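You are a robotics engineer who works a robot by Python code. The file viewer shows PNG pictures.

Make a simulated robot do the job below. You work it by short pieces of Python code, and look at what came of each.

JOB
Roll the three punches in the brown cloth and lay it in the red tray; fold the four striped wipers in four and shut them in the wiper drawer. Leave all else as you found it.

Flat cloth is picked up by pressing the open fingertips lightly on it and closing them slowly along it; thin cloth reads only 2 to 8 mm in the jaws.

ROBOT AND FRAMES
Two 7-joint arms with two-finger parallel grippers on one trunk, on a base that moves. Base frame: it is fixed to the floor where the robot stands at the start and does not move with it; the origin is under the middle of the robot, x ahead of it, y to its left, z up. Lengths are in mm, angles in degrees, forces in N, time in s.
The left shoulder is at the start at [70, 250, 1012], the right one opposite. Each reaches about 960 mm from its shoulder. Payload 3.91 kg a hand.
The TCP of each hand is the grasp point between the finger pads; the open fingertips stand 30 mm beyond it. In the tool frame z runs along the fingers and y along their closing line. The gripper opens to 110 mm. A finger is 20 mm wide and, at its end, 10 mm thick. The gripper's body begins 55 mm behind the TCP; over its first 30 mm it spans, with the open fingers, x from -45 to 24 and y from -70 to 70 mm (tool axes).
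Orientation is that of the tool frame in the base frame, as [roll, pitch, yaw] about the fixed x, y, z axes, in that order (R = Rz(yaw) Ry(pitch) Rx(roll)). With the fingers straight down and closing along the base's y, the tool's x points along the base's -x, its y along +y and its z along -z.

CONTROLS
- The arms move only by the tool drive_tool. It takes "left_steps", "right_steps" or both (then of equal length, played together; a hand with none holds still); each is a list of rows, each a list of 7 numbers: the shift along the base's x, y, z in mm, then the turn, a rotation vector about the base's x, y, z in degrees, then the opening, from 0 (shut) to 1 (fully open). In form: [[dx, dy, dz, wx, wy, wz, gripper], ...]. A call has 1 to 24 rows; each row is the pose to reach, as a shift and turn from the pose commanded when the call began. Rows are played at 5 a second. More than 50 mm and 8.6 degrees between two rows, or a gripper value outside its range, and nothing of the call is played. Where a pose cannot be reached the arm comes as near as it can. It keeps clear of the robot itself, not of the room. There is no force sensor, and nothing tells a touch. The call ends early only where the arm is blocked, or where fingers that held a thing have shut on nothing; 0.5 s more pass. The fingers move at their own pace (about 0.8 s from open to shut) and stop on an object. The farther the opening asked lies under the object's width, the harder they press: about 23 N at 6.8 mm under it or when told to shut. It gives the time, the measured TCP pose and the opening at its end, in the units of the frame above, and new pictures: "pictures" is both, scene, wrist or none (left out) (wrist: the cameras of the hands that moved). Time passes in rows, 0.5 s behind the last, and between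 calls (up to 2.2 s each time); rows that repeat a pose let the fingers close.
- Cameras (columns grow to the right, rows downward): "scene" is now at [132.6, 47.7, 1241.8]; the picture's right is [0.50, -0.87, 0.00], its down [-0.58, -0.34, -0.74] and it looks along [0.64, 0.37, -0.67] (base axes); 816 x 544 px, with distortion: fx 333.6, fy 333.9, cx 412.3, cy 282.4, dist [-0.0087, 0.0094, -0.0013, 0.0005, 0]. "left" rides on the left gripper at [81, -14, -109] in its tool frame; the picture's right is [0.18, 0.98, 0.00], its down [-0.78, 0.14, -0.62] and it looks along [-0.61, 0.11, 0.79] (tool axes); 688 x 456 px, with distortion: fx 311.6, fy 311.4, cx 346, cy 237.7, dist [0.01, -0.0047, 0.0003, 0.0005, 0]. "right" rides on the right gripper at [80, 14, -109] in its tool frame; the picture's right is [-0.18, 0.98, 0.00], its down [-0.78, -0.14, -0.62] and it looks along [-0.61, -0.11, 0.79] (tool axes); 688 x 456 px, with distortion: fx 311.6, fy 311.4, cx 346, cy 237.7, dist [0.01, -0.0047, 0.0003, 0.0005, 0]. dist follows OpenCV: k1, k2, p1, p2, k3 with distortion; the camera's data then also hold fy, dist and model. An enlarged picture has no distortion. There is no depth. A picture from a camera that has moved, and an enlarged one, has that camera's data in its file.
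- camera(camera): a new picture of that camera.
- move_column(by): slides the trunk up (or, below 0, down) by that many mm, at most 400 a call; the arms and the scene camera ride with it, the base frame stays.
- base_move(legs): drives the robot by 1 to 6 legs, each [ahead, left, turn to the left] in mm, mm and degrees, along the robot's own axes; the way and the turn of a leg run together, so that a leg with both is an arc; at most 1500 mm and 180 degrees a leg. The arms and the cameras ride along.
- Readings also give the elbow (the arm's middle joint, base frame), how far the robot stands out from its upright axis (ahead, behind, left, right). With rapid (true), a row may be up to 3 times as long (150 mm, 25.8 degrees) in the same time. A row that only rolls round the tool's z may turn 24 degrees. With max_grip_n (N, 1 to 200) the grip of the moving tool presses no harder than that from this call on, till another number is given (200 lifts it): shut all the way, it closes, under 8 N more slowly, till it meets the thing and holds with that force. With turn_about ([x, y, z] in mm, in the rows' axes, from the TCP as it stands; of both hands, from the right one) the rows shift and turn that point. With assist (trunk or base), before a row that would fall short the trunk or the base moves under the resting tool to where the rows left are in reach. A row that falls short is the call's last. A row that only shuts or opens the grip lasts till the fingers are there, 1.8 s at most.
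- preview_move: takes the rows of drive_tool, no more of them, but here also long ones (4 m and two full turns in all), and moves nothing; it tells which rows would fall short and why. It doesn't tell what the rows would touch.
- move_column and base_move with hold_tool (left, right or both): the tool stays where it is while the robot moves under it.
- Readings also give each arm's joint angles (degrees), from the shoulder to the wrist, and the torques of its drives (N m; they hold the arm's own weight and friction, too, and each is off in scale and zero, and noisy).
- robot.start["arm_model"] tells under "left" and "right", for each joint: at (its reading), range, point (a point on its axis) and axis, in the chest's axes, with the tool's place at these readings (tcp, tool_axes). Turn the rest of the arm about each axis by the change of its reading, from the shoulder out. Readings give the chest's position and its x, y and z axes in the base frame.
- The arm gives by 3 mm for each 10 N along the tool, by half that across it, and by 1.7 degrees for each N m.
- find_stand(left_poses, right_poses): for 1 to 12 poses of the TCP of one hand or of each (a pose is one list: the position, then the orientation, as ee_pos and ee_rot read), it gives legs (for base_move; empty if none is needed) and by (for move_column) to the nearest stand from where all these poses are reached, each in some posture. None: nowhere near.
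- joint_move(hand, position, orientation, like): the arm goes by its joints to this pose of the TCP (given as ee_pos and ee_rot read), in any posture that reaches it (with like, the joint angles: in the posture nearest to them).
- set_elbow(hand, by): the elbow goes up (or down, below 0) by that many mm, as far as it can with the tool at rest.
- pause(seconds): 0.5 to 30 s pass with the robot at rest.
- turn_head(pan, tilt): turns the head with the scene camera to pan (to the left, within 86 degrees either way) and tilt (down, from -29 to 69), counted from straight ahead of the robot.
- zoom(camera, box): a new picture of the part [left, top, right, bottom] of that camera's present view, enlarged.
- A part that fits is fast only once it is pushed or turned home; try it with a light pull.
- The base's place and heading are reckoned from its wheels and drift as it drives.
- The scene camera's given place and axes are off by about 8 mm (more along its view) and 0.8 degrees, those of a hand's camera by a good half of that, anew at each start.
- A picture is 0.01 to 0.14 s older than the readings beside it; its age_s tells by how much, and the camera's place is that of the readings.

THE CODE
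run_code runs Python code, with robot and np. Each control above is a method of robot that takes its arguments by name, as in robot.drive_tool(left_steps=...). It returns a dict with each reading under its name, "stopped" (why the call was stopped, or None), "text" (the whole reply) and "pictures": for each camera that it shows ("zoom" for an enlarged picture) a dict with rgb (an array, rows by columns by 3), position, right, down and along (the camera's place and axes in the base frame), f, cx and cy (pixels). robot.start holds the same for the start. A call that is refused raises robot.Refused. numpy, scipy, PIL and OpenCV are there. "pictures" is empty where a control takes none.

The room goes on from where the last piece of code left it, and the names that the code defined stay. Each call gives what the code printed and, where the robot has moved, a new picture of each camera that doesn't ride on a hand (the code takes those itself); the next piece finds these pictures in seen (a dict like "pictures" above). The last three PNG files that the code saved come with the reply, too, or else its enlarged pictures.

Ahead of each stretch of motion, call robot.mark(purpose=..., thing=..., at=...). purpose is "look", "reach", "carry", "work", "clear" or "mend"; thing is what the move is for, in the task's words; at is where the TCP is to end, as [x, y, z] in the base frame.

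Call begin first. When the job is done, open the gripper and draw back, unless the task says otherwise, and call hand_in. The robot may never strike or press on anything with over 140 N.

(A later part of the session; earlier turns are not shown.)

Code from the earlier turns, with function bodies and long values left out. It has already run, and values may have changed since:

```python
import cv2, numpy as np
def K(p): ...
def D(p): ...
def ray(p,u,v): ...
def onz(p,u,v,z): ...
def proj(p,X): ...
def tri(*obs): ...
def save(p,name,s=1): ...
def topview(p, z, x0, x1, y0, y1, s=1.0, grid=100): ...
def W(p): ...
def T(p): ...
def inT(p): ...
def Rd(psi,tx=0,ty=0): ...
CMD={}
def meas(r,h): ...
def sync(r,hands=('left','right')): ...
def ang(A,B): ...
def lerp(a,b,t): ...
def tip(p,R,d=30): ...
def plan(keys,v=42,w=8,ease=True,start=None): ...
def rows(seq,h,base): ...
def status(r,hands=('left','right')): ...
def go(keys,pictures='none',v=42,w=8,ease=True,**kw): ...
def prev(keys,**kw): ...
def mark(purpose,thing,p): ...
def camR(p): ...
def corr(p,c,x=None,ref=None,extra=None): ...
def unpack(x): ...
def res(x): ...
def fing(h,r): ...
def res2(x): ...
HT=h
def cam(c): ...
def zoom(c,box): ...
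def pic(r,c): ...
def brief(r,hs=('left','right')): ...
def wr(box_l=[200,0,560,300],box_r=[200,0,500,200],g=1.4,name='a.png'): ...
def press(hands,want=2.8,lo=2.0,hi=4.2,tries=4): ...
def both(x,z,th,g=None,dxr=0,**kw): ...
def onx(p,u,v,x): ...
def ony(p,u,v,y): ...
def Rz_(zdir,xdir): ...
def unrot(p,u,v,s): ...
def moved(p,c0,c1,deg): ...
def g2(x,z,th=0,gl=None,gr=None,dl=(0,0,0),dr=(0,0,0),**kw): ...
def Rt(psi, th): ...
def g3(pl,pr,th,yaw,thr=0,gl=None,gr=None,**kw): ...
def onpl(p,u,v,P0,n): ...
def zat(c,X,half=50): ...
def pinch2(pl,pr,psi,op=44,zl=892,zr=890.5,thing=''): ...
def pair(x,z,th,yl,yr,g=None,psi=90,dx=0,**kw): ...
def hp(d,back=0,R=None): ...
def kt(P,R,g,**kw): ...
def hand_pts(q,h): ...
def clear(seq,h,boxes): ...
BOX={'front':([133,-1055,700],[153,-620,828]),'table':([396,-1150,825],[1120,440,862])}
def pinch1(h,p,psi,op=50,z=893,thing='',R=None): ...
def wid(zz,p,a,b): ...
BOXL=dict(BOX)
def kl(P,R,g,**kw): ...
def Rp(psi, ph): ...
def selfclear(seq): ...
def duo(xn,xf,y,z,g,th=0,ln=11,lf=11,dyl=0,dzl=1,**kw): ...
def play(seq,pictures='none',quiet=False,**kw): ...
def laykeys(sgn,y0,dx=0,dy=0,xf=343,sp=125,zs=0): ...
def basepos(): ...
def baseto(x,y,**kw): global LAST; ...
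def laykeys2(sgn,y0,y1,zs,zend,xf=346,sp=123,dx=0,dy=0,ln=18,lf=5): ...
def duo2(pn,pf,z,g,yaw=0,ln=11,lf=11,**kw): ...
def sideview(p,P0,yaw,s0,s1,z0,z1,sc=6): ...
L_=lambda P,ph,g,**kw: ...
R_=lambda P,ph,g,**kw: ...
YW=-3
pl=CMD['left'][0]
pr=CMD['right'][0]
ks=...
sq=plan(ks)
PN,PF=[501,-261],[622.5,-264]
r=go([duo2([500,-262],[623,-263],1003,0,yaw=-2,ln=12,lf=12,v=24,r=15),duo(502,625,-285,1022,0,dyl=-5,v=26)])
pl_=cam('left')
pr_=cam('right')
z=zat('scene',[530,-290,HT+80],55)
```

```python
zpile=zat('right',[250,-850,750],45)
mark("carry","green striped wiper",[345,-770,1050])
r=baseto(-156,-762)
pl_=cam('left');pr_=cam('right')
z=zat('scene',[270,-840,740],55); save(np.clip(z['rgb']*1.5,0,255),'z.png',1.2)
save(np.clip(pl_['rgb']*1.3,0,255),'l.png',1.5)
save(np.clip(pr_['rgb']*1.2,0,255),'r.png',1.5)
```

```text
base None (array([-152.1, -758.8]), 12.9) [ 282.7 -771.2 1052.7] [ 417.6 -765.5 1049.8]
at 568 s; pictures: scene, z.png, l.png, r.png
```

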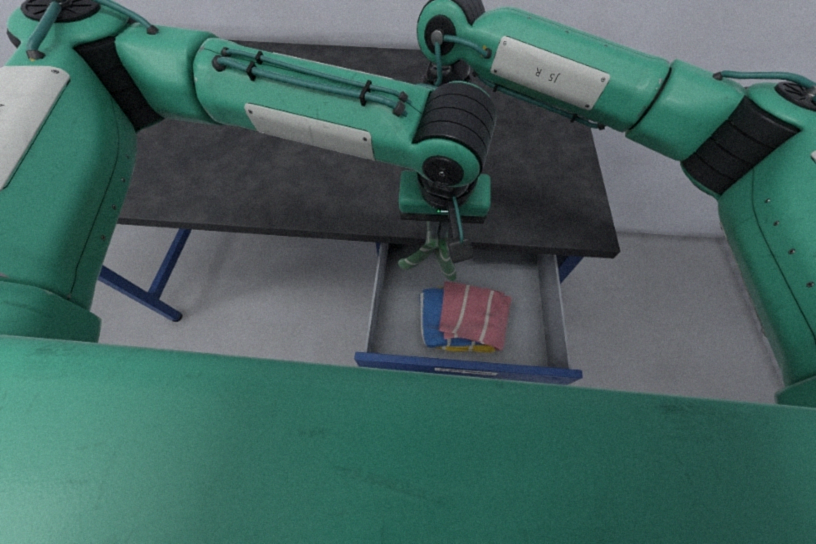

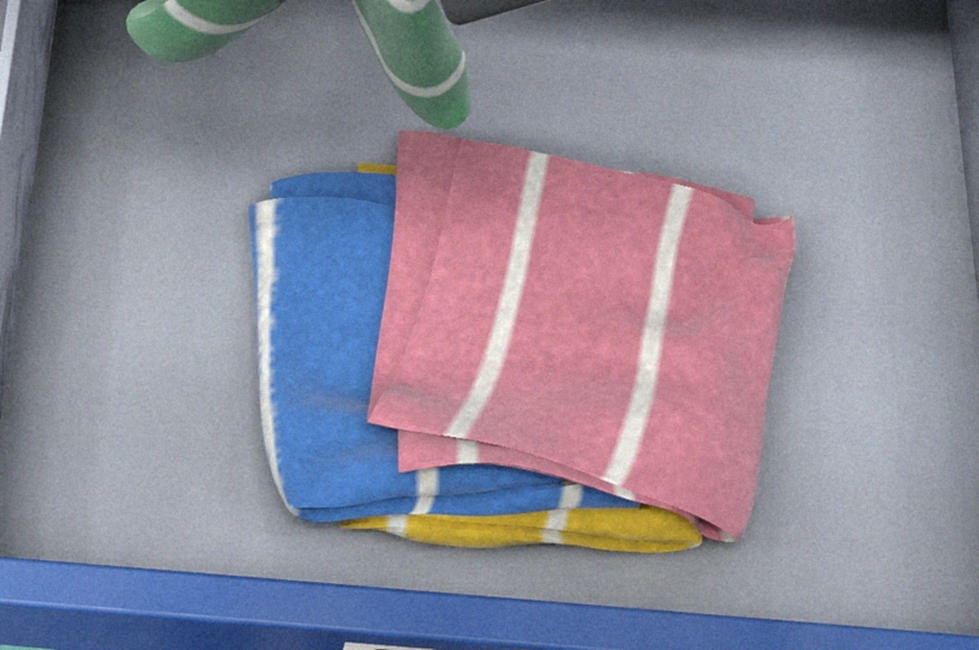

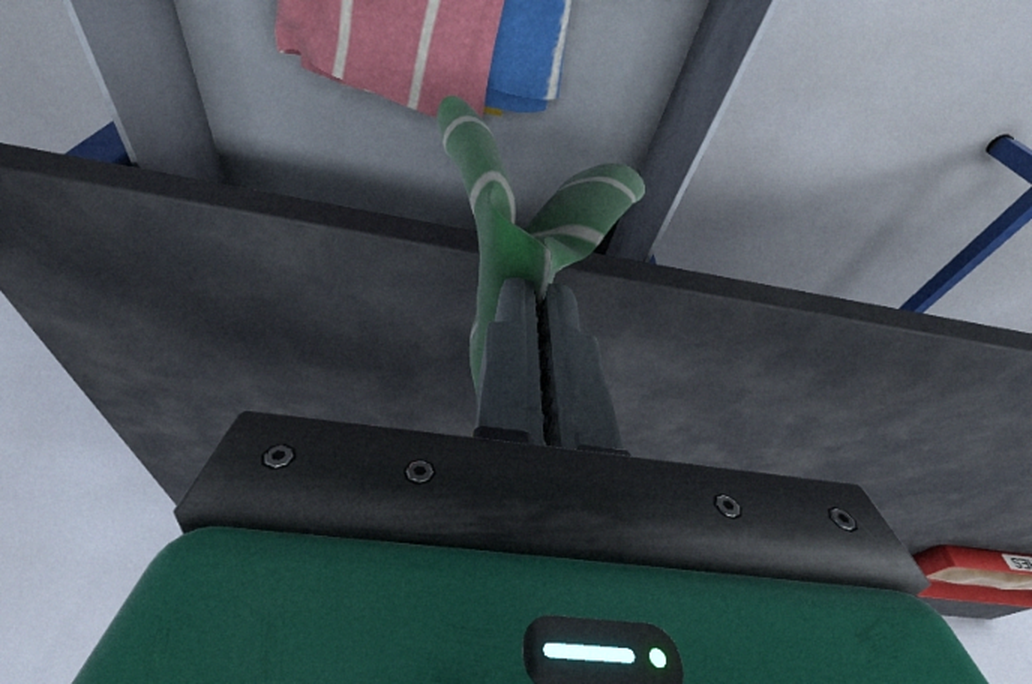

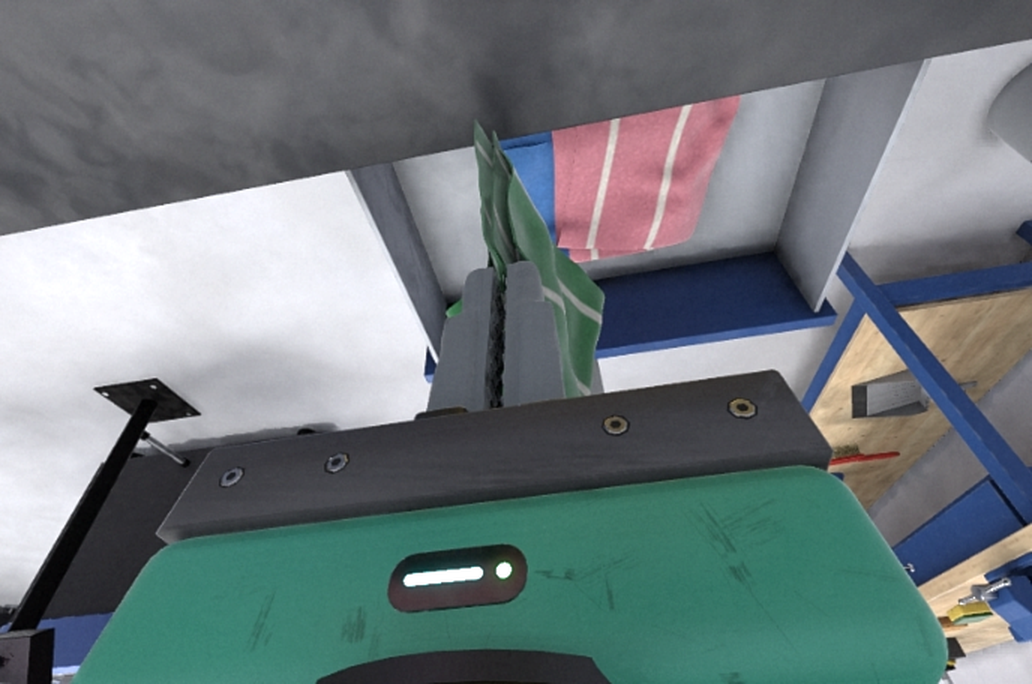

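```python
for nm,(a_,b_) in dict(pinkNearL=((558,247),(369,422)),stripe1near=((591,249),(455,436)),stripe2near=((649,250),(613,482)),lower=((577,263),(399,471))).items():
    print(nm,tri((pr_,a_[0]/1.5,a_[1]/1.5),(z,b_[0]/1.2,b_[1]/1.2)))
for nm,(a_,b_) in dict(stripe1far=((412,108),(540,153)),stripe2far=((338,78),(683,185)),ridgefar=((279,51),(794,218)),bluefar=((553,100),(262,200))).items():
    print(nm,tri((pl_,a_[0]/1.5,a_[1]/1.5),(z,b_[0]/1.2,b_[1]/1.2)))
print('L tube',tri((pl_,635/1.5,180/1.5),(z,135/1.2,25/1.2)),'R tube',tri((pl_,450/1.5,100/1.5),(z,445/1.2,122/1.2)))
z2=zat('scene',[270,-840,790],100)
save(np.clip(np.vstack([topview(pr_,HT,370,430,-1080,-600,2,20),topview(z2,HT,370,430,-1080,-600,2,20),topview(z2,828,100,200,-1080,-600,2,20),topview(z2,735,170,400,-1080,-600,2,20)])*1.4,0,255),'t.png',1.1)
```

```text
pinkNearL (array([ 226. , -790.3,  746.7]), [3.208752487016696, 3.2087524870168416])
stripe1near (array([ 220.8, -822.7,  752. ]), [2.6703302348269715, 2.670330234827129])
stripe2near (array([ 207.1, -881.6,  751.5]), [2.3508729384725995, 2.3508729384725746])
lower (array([ 205.9, -804.7,  751.8]), [0.22177041879599874, 0.22177041879586717])
stripe1far (array([ 353. , -861.7,  731.4]), [1.034894287043607, 1.0348942870434643])
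stripe2far (array([ 337.3, -917.2,  741.9]), [0.8041312563657013, 0.8041312563655735])
ridgefar (array([ 330.5, -963.6,  731.9]), [0.6617776467245804, 0.6617776467243637])
bluefar (array([ 331.3, -747.6,  714.1]), [0.14515310789882777, 0.14515310789887936])
L tube (array([ 313.3, -703.1,  875.1]), [3.9418428430505053, 3.9418428430505106]) R tube (array([ 278.4, -810.7,  893. ]), [4.445083495394498, 4.445083495394712])
at 568 s; pictures: t.png
```

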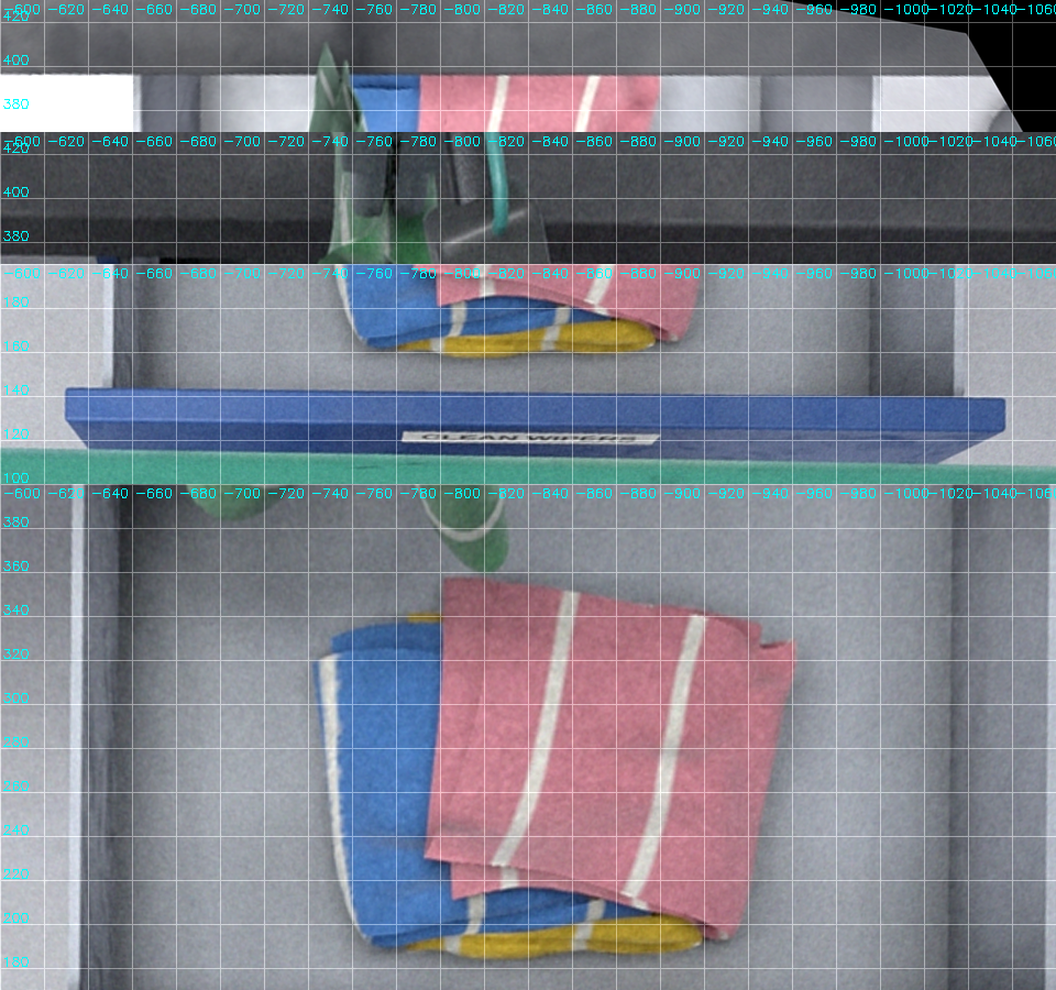

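```python
xf=339;sp=123
D_=lambda xf_,y,z_,th,**kw:duo(xf_-sp,xf_,y,z_,0,th=th,dyl=-6,**kw)
ks=[D_(xf+18,-935,1010,2,r=50),D_(xf+2,-940,915,16,r=20),D_(xf,-922,890,27,r=15,v=24),D_(xf,-830,846,27,r=30,v=24),
    D_(xf,-772,782,18,ln=17,lf=6,v=24,r=15),D_(xf,-748,770,15,ln=18,lf=5,v=24)]
BOXL['front']=([126,-1058,700],[147,-625,828]); BOX['front']=BOXL['front']
sq=plan(ks); print(selfclear(sq),clear(sq,'left',BOXL),clear(sq,'right',BOX)); prev(ks)
mn=min(min(v[0] for v in clear(sq,'left',BOXL).values()),min(v[0] for v in clear(sq,'right',BOX).values()))
if mn>8:
    mark("carry","green striped wiper",[277,-742,798])
    r=go(ks); brief(r)
    pl_=cam('left');pr_=cam('right')
    save(np.clip(pl_['rgb']*1.4,0,255),'l.png',1.5);save(np.clip(pr_['rgb']*1.2,0,255),'r.png',1.5)
    z=zat('scene',[270,-840,740],55); save(np.clip(z['rgb']*1.5,0,255),'z.png',1.2)
```

```text
26.4 {'front': (18.0, 17), 'table': (146.5, 15), 'lwall': (20.0, 17), 'rwall': (129.2, 7), 'floor': (55.4, 17)} {'front': (138.0, 17), 'table': (16.4, 17), 'lwall': (23.1, 17), 'rwall': (127.1, 7), 'floor': (55.6, 17)}
18 rows: every row is in reach
t 572.6 rows 18
 left: pos [ 207.  -746.1  799. ] err [0.3 0.5 0.4] angerr 0.3 gap 2.1 q [62, 26, -116, 121, 23, -68, 119]
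 right: pos [ 341.5 -740.   798.8] err [-0.1  0.3  0.9] angerr 0.4 gap 3.1 q [69, 4, -107, 80, -106, 85, 81]
left err [0.3 0.5 0.4] z 799.0 tq [22.59, 0.7, 2.59, 7.5] gap 2.1
right err [-0.1  0.3  0.9] z 798.8 tq [21.32, -0.35, 9.56, 3.38] gap 3.1
at 573 s; pictures: scene, l.png, r.png, z.png
```

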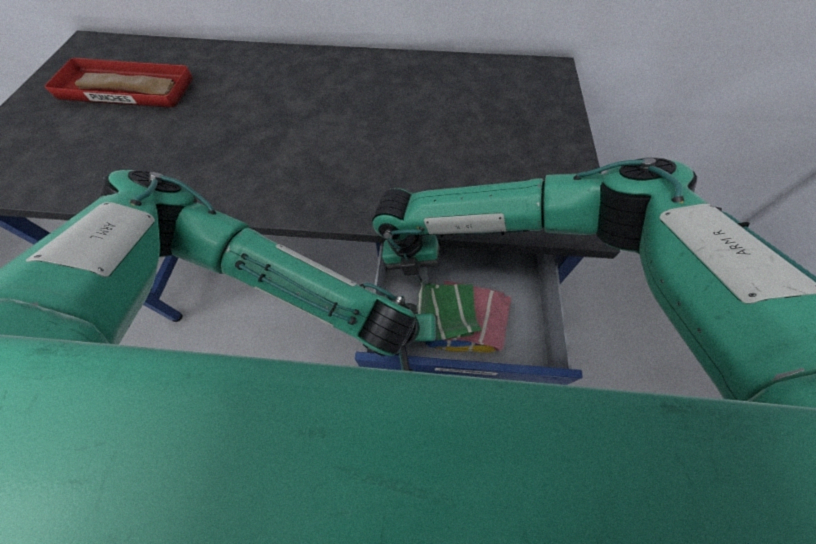

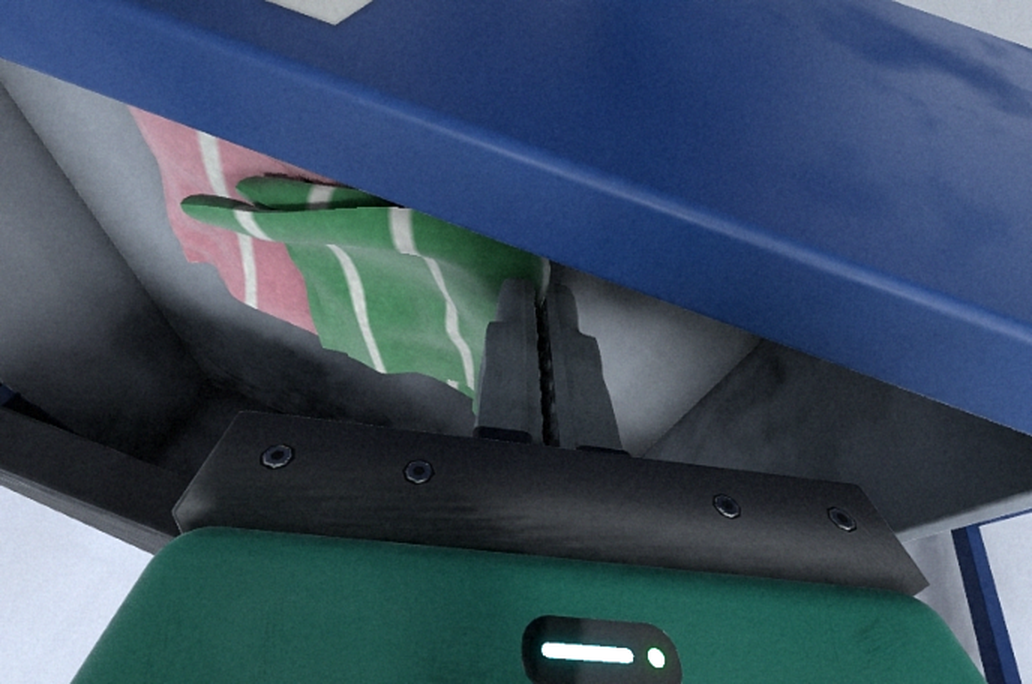

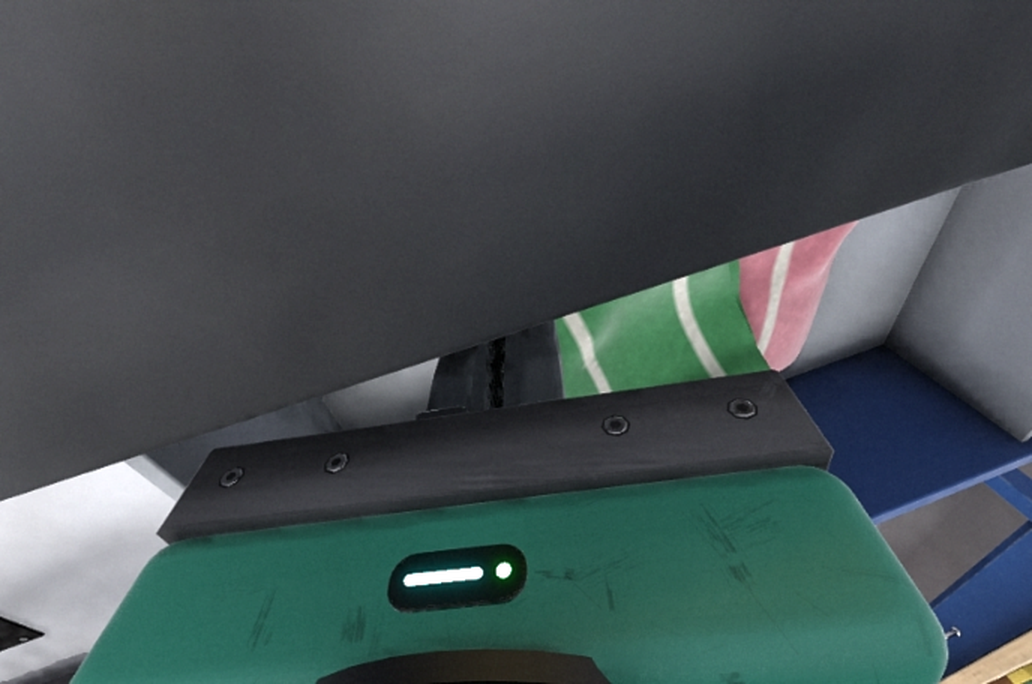

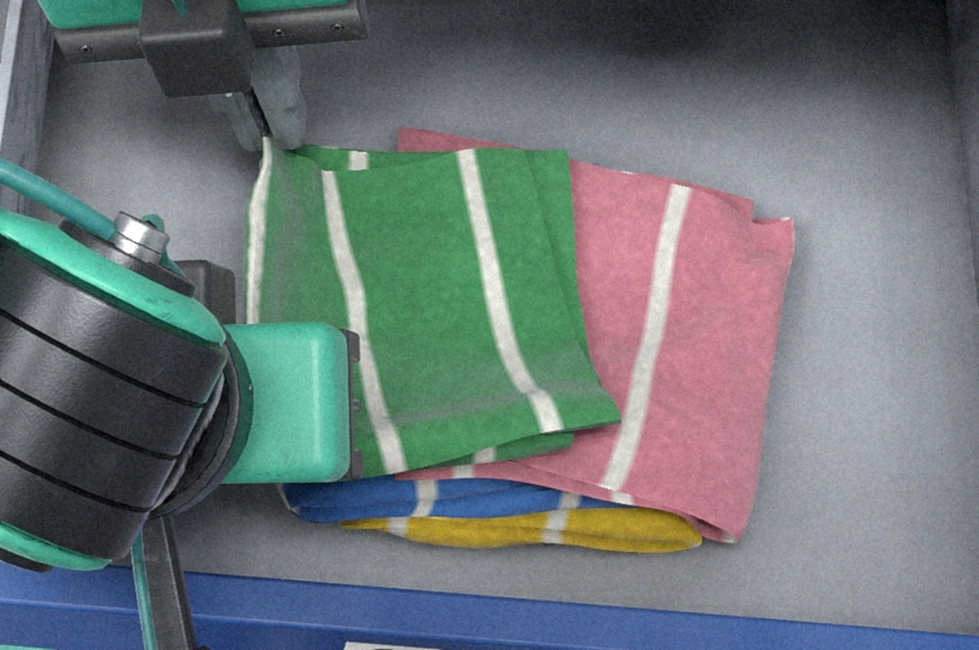

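```python
Lk=lambda P,ph,g:(tip(P,Rp(180,ph)),Rp(180,ph),g)
Rk=lambda P,ph,g:(tip(P,Rp(0,ph)),Rp(0,ph),g)
ks=[duo(216,339,-747,769,15,th=15,dyl=-6,ln=18,lf=5,gv=8),duo(216,340,-724,776,19,th=7,dyl=-6,ln=17,lf=6,v=14,r=10),
    duo(216,346,-728,850,19,th=0,dyl=-6,ln=15,lf=8,v=32,r=30),
    dict(left=Lk([195,-745,880],14,14),right=Rk([375,-820,950],6,24),r=40),
    dict(left=Lk([150,-770,880],14,8),right=Rk([400,-1090,1020],0,30))]
ks2=[dict(left=Lk([100,-840,862],14,0),r=25),dict(left=Lk([100,-842,800],16,0),v=28,r=10),dict(left=Lk([250,-842,798],28,0),v=30,r=30),dict(left=Lk([378,-842,796],36,0),v=28)]
sq=plan(ks); print(selfclear(sq),clear(sq,'left',BOXL),clear(sq,'right',BOX)); prev(ks); prev(ks+ks2[:2]); prev(ks+ks2)
```

```text
31.1 {'front': (17.6, 1), 'table': (147.2, 2), 'lwall': (18.5, 2), 'rwall': (240.9, 0), 'floor': (53.0, 1)} {'front': (137.8, 1), 'table': (15.6, 1), 'lwall': (22.0, 1), 'rwall': (178.4, 13), 'floor': (53.2, 1)}
17 rows: every row is in reach
21 rows: every row is in reach
30 rows: every row is in reach
at 573 s; pictures: scene
```

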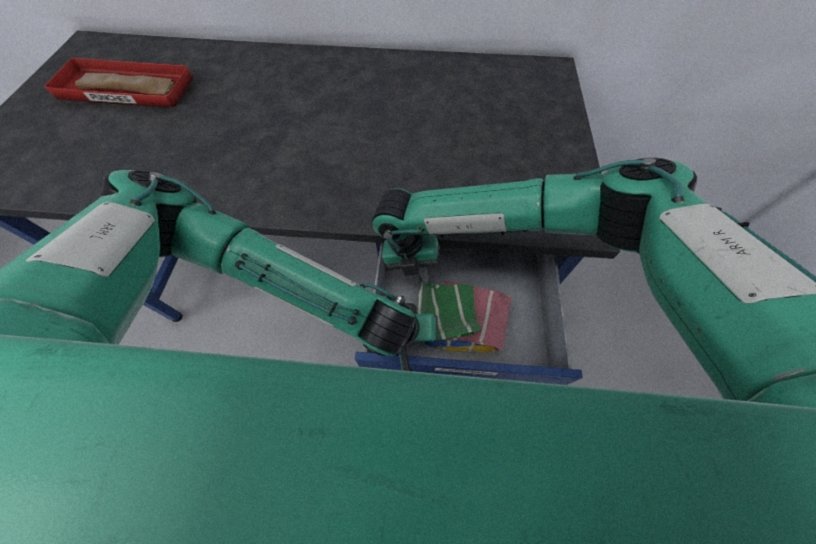

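```python
mark("clear","green striped wiper",[143,-770,909])
r=go(ks); brief(r)
z=zat('scene',[270,-840,740],55); save(np.clip(z['rgb']*1.5,0,255),'z.png',1.2)
zr=zat('right',[260,-830,745],65); save(np.clip(zr['rgb']*1.3,0,255),'zr.png',1.2)
pl_=cam('left');save(np.clip(pl_['rgb']*1.4,0,255),'l.png',1.5)
```

```text
t 577.6 rows 17
 left: pos [ 142.3 -770.1  909.6] err [-0.4 -0.1  0.5] angerr 0.4 gap 8.5 q [71, 11, -110, 131, 49, -94, 126]
 right: pos [  399.5 -1089.5  1049.8] err [-0.5  0.5 -0.2] angerr 0.2 gap 28.3 q [87, 58, -90, 107, -92, 88, 47]
left err [-0.4 -0.1  0.5] z 909.6 tq [23.94, -0.73, 2.7, 6.0] gap 8.5
right err [-0.5  0.5 -0.2] z 1049.8 tq [17.22, 2.81, 10.82, 1.52] gap 28.3
at 578 s; pictures: scene, z.png, zr.png, l.png
```

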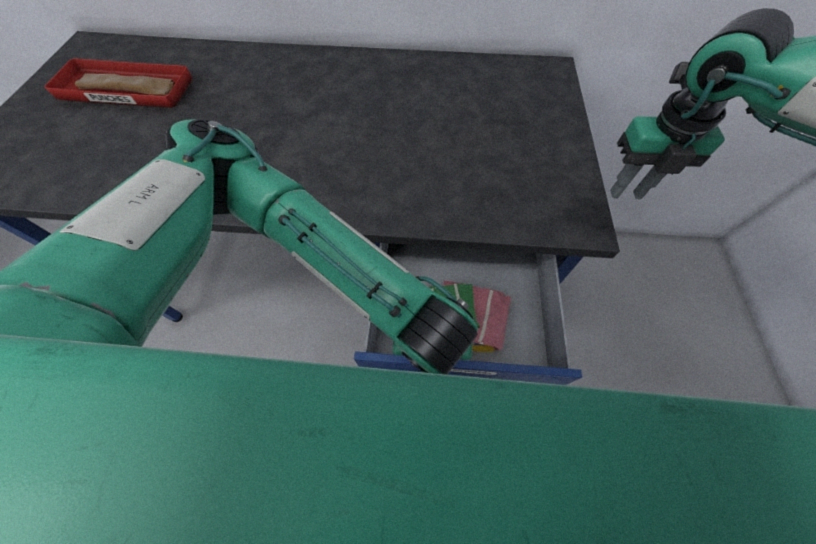

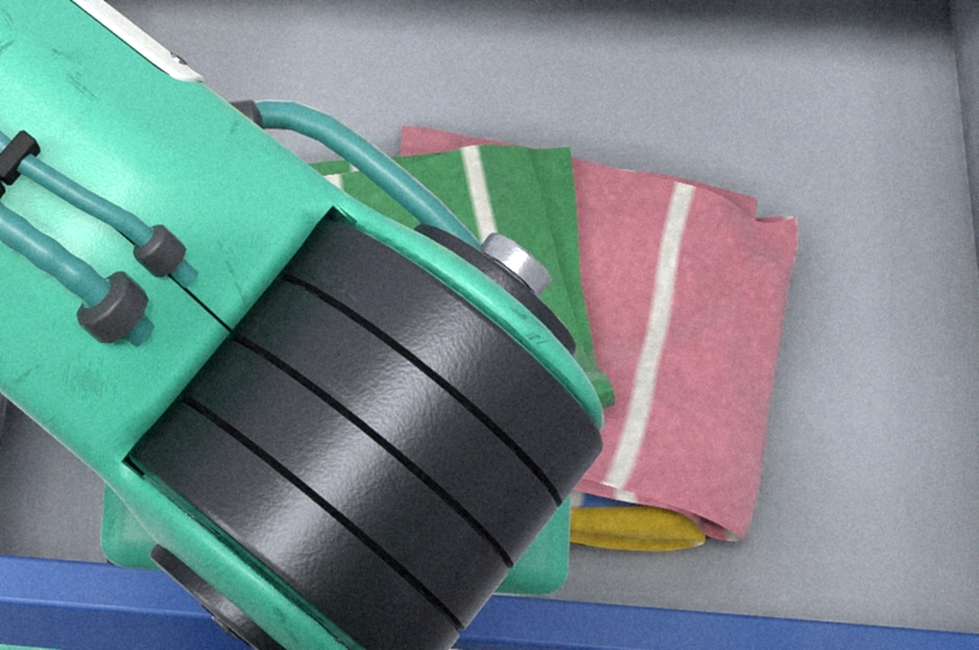

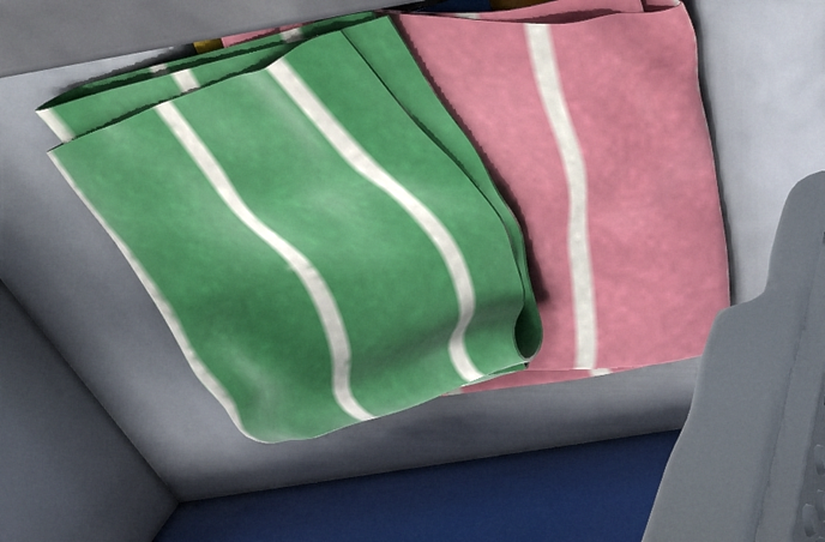

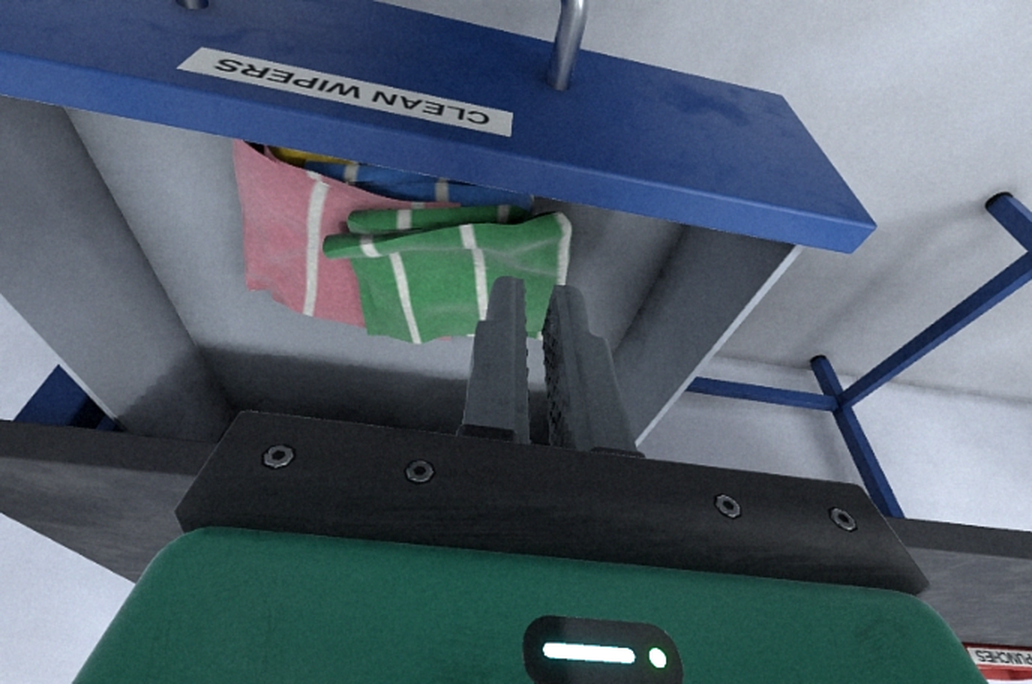

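```python
print('green tube top',tri((pl_,327/1.5,247/1.5),(zr,524/1.2,345/1.2)))
print('green apex',tri((pl_,565/1.5,220/1.5),(zr,252/1.2,440/1.2)))
for uv in((876,227),(852,252),(400,141),(400,172),(0,60),(0,96)): print(uv,onz(pl_,uv[0]/1.5,uv[1]/1.5,828))
print('table edge',onz(pl_,100/1.5,462/1.5,HT),onz(pl_,960/1.5,560/1.5,HT))
save(np.clip(np.vstack([topview(pl_,HT,370,430,-1080,-600,2,20),topview(pl_,828,100,200,-1080,-600,2,20)])*1.6,0,255),'t.png',1.1)
```

```text
green tube top (array([ 236.9, -877.1,  772.9]), [3.043416054406999, 3.04341605440682])
green apex (array([ 202.1, -739.3,  756. ]), [3.5152750856952397, 3.515275085695075])
(876, 227) [ 128.8 -633.1  828. ]
(852, 252) [ 141.8 -633.4  828. ]
(400, 141) [ 129.8 -823.3  828. ]
(400, 172) [ 142.1 -823.6  828. ]
(0, 60) [ 127.6 -952.4  828. ]
(0, 96) [ 140.5 -960.3  828. ]
table edge [  376.6 -1022.5   862.5] [ 396.9 -341.1  862.5]
at 578 s; pictures: t.png
```

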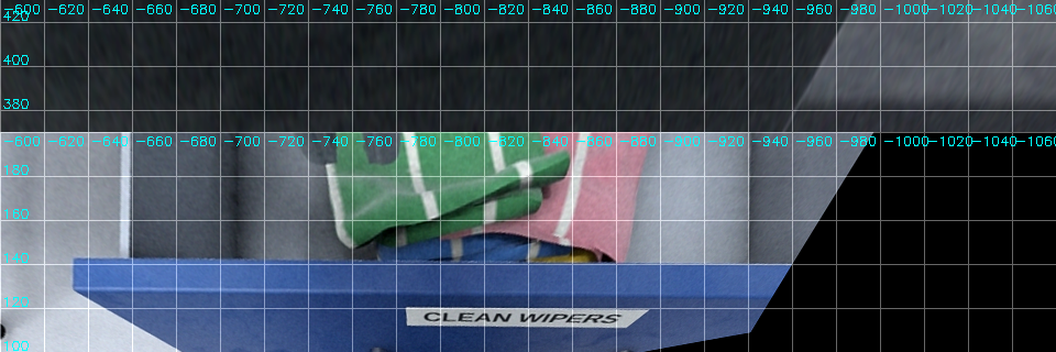

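```python
ks2a=[dict(left=Lk([104,-835,864],14,0),r=25,v=34),dict(left=Lk([104,-842,800],16,0),v=26)]
ks2b=[dict(left=Lk([125,-842,799],18,0),v=12,r=8),dict(left=Lk([250,-842,798],28,0),v=24,r=30),dict(left=Lk([355,-842,796],35,0),v=24,r=10),dict(left=Lk([378,-842,796],36,0),v=10)]
print(clear(plan(ks2a),'left',BOXL),clear(plan(ks2a+ks2b+[dict(left=Lk([394,-842,796],36,0))]),'left',{'table':([386,-1150,825],[1120,440,862])}))
mark("reach","wiper drawer",tip([104,-842,800],Rp(180,16)))
r=go(ks2a,quiet=True); brief(r,['left'])
mark("work","wiper drawer",tip([389,-842,796],Rp(180,36)))
r=go(ks2b,quiet=True); brief(r,['left'])
pl_=cam('left');save(np.clip(pl_['rgb']*1.5,0,255),'l.png',1.5)
pr_=cam('right');save(np.clip(pr_['rgb']*1.2,0,255),'r.png',1.5)
```

```text
{'front': (12.4, 5), 'table': (240.5, 0), 'lwall': (128.5, 0), 'rwall': (153.0, 5), 'floor': (100.8, 5)} {'table': (2.9, 19)}
left err [-0.2 -0.4  0.4] z 829.2 tq [21.32, -3.21, 3.06, 7.11] gap 0.0
left err [-1.9 -0.1  0.2] z 820.5 tq [32.36, 0.89, 3.64, 2.81] gap 0.0
at 582 s; pictures: scene, l.png, r.png
```

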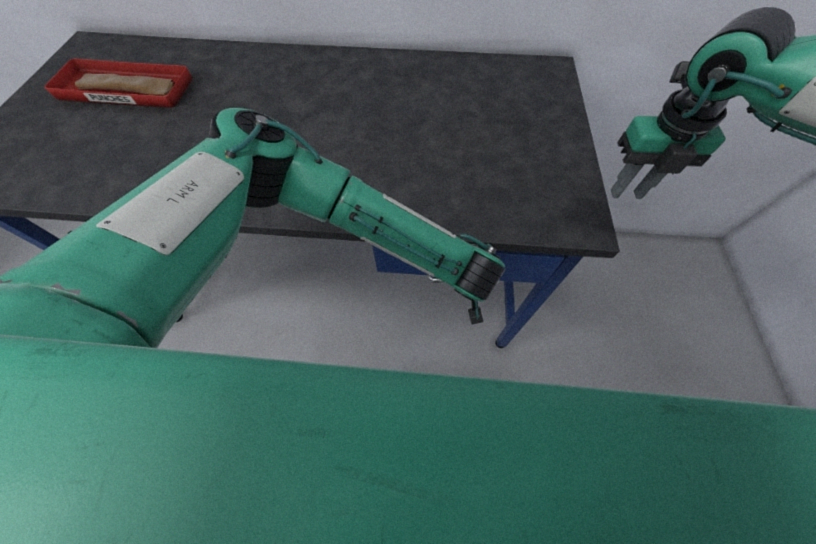

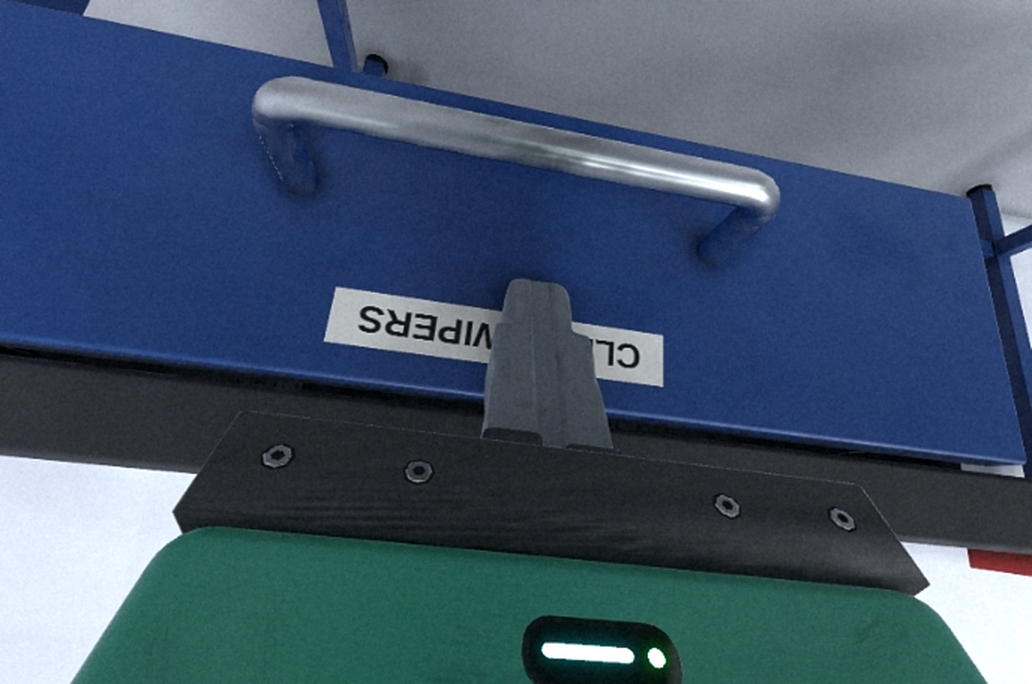

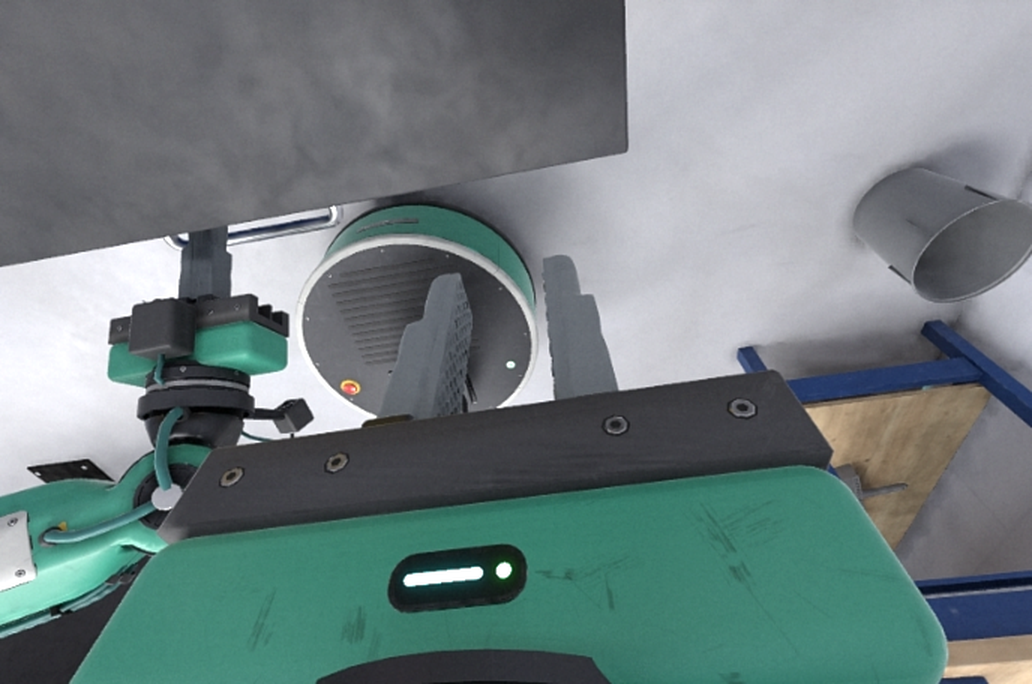

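```python
x=388
r=go([dict(left=Lk([x,-842,792],40,0),v=5)],quiet=True); e=meas(r,'left')[0]-CMD['left'][0]; print(x,e,r['left_joint torques'][:4])
while e[0]>-4.2 and x<402:
    x+=3.5
    r=go([dict(left=Lk([x,-842,792],40,0),v=5)],quiet=True); e=meas(r,'left')[0]-CMD['left'][0]; print(x,e,r['left_joint torques'][:4])
pl_=cam('left');save(np.clip(pl_['rgb']*1.6,0,255),'l.png',1.5)
```

```text
388 [-3.6  0.3  1.7] [34.16, 1.91, 3.76, 0.34]
391.5 [-7.   0.3  1.9] [36.79, 3.7, 4.1, -2.55]
at 584 s; pictures: scene, l.png
```

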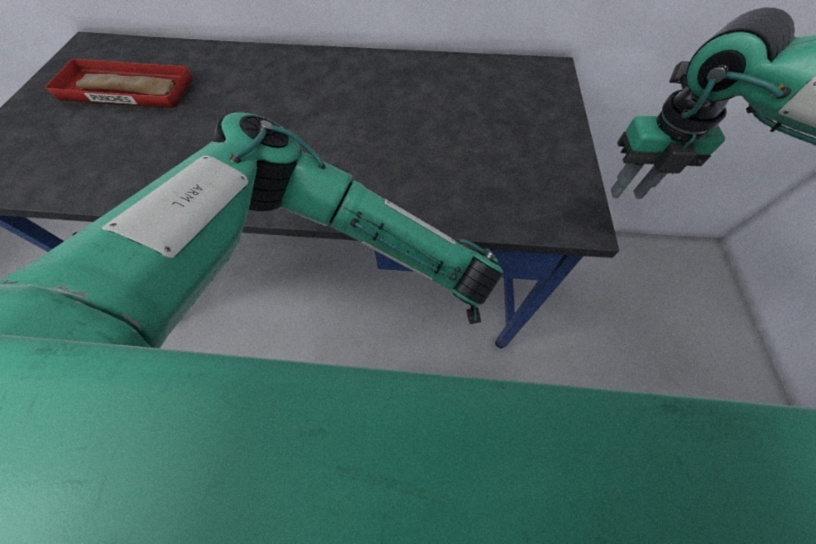

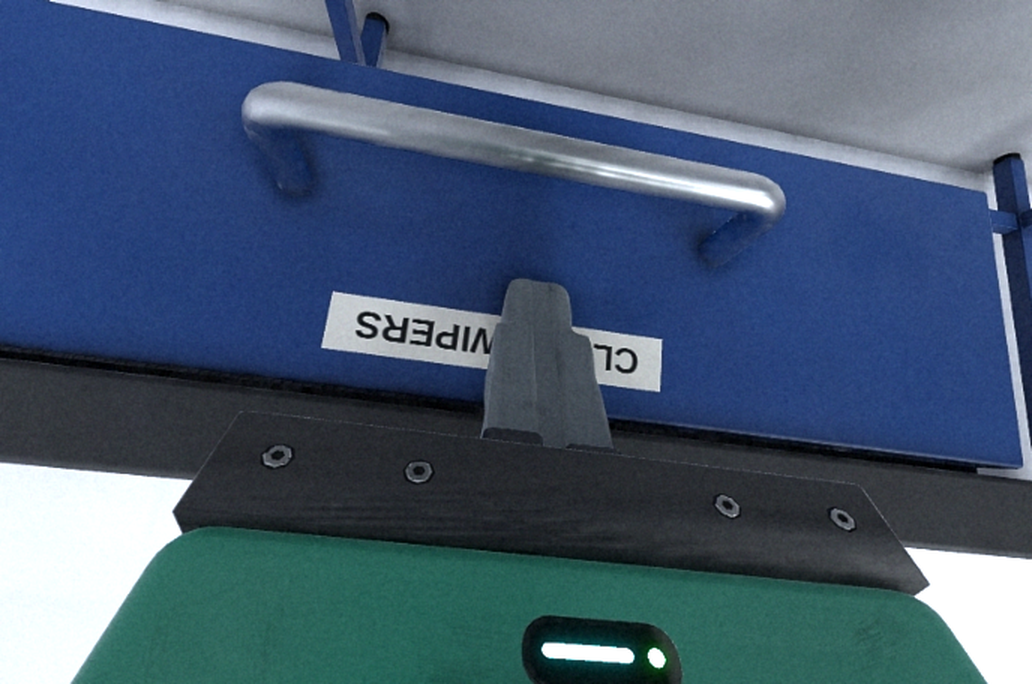

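```python
import inspect
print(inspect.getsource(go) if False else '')
ks=[dict(left=Lk([350,-842,815],38,0),r=20), dict(left=Lk([310,-760,930],20,60),r=40), dict(left=Lk([360,-600,1020],0,100))]
try:
    print(prev(ks))
except Exception as e: print('prev',e)
try:
    print(clear(plan(ks),'left',BOXL))
except Exception as e: print('clear',e)
print(CMD)
```

```text
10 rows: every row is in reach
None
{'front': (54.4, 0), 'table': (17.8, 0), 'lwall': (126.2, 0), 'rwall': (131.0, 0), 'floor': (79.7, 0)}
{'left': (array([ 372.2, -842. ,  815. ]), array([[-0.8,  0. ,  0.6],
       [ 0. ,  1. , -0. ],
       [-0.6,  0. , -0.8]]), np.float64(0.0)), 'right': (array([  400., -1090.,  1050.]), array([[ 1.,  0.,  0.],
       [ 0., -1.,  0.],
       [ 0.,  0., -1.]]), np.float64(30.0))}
at 584 s; pictures: scene
```

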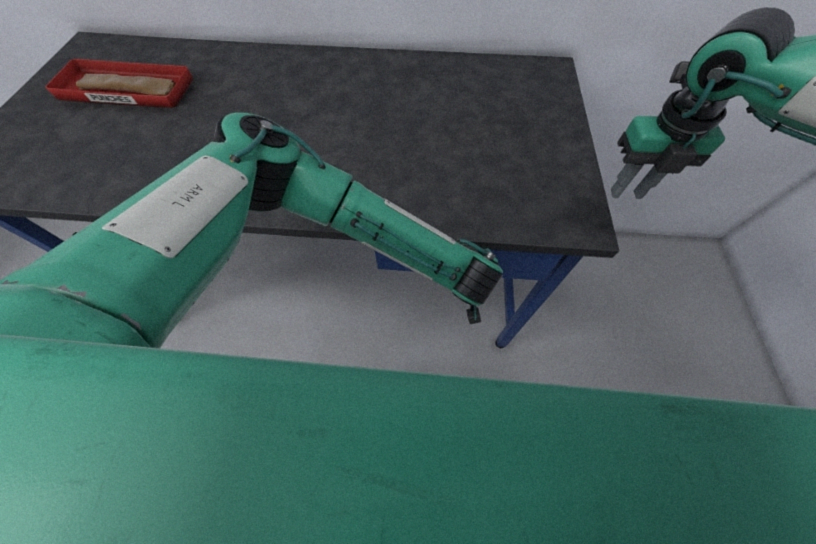

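```python
ks=[dict(left=Lk([350,-842,815],38,0),r=20), dict(left=Lk([310,-760,930],20,60),r=40), dict(left=Lk([360,-600,1020],0,110))]
pl=plan(ks)
try:
    print(type(pl), {k:len(v) for k,v in pl.items()} if isinstance(pl,dict) else len(pl))
except Exception as e: print(e)
ks[-1]['right']=(CMD['right'][0].copy(),CMD['right'][1].copy(),110.0)
print(prev(ks))
mark("clear","wiper drawer",[360,-600,1050])
r=go(ks)
try: brief(r)
except Exception as e: print(e)
```

```text
<class 'list'> 10
10 rows: every row is in reach
None
t 586.1 rows 10
 left: pos [ 359.5 -599.6 1050.8] err [-0.5  0.4  0.8] angerr 0.5 gap 109.6 q [94, 44, -100, 116, 90, -82, 73]
 right: pos [  399.7 -1089.4  1050.3] err [-0.3  0.6  0.3] angerr 0.3 gap 110.0 q [87, 59, -90, 107, -92, 88, 47]
left err [-0.5  0.4  0.8] z 1050.8 tq [28.94, 0.33, 4.2, 1.9] gap 109.6
right err [-0.3  0.6  0.3] z 1050.3 tq [17.75, 2.86, 10.84, 1.7] gap 110.0
at 586 s; pictures: scene
```

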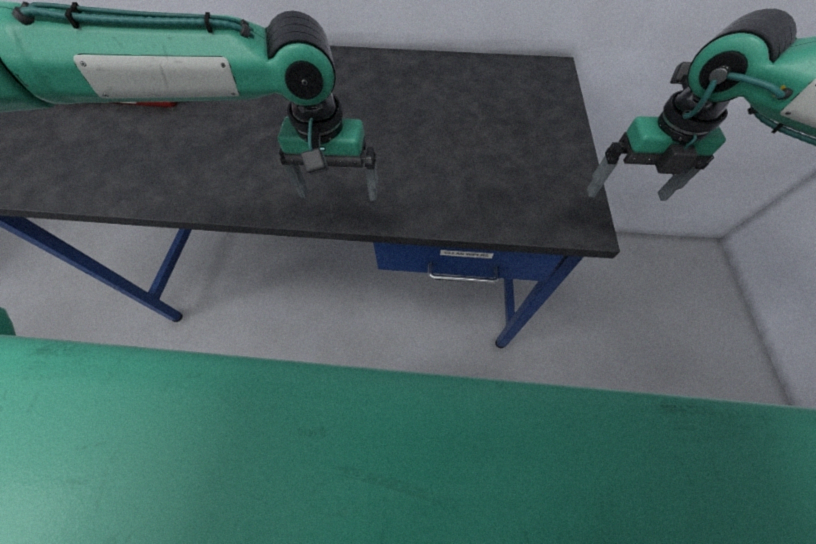

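```python
from PIL import Image
r=robot.zoom(camera='scene',box=[350,190,620,370])
Image.fromarray(r['pictures']['zoom']['rgb']).save('final_drawer.png')
r=robot.camera(camera='left')
Image.fromarray(r['pictures']['left']['rgb']).save('final_left.png')
r=robot.camera(camera='right')
Image.fromarray(r['pictures']['right']['rgb']).save('final_right.png')
```

```text
at 586 s; pictures: final_drawer.png, final_left.png, final_right.png
```

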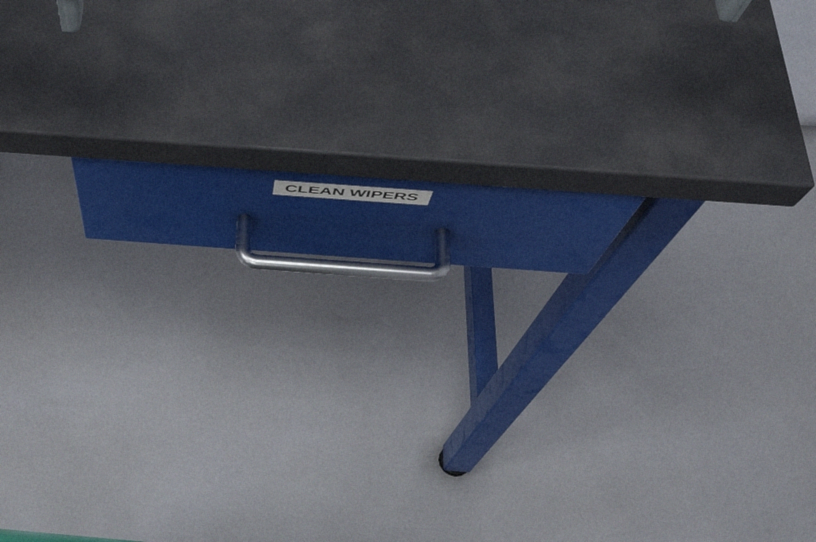

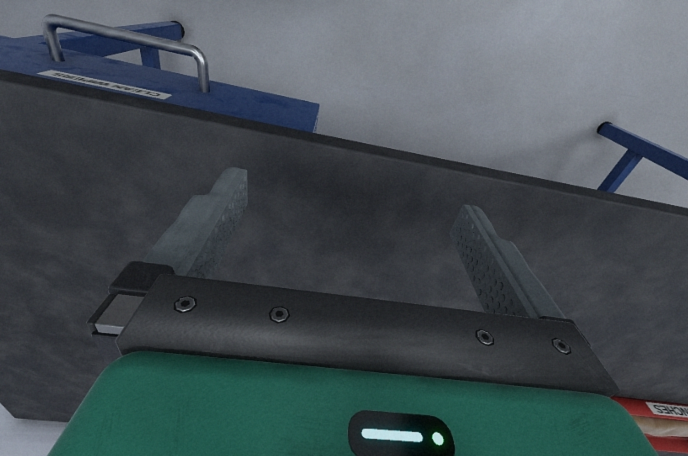

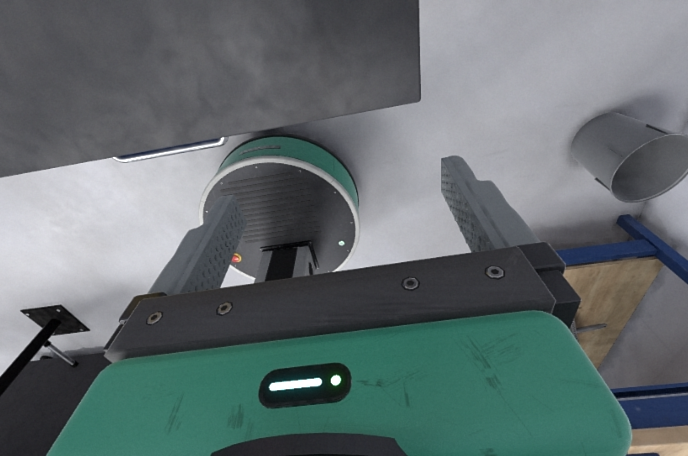

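Request:
hand_in()

```text
Handed in.
```

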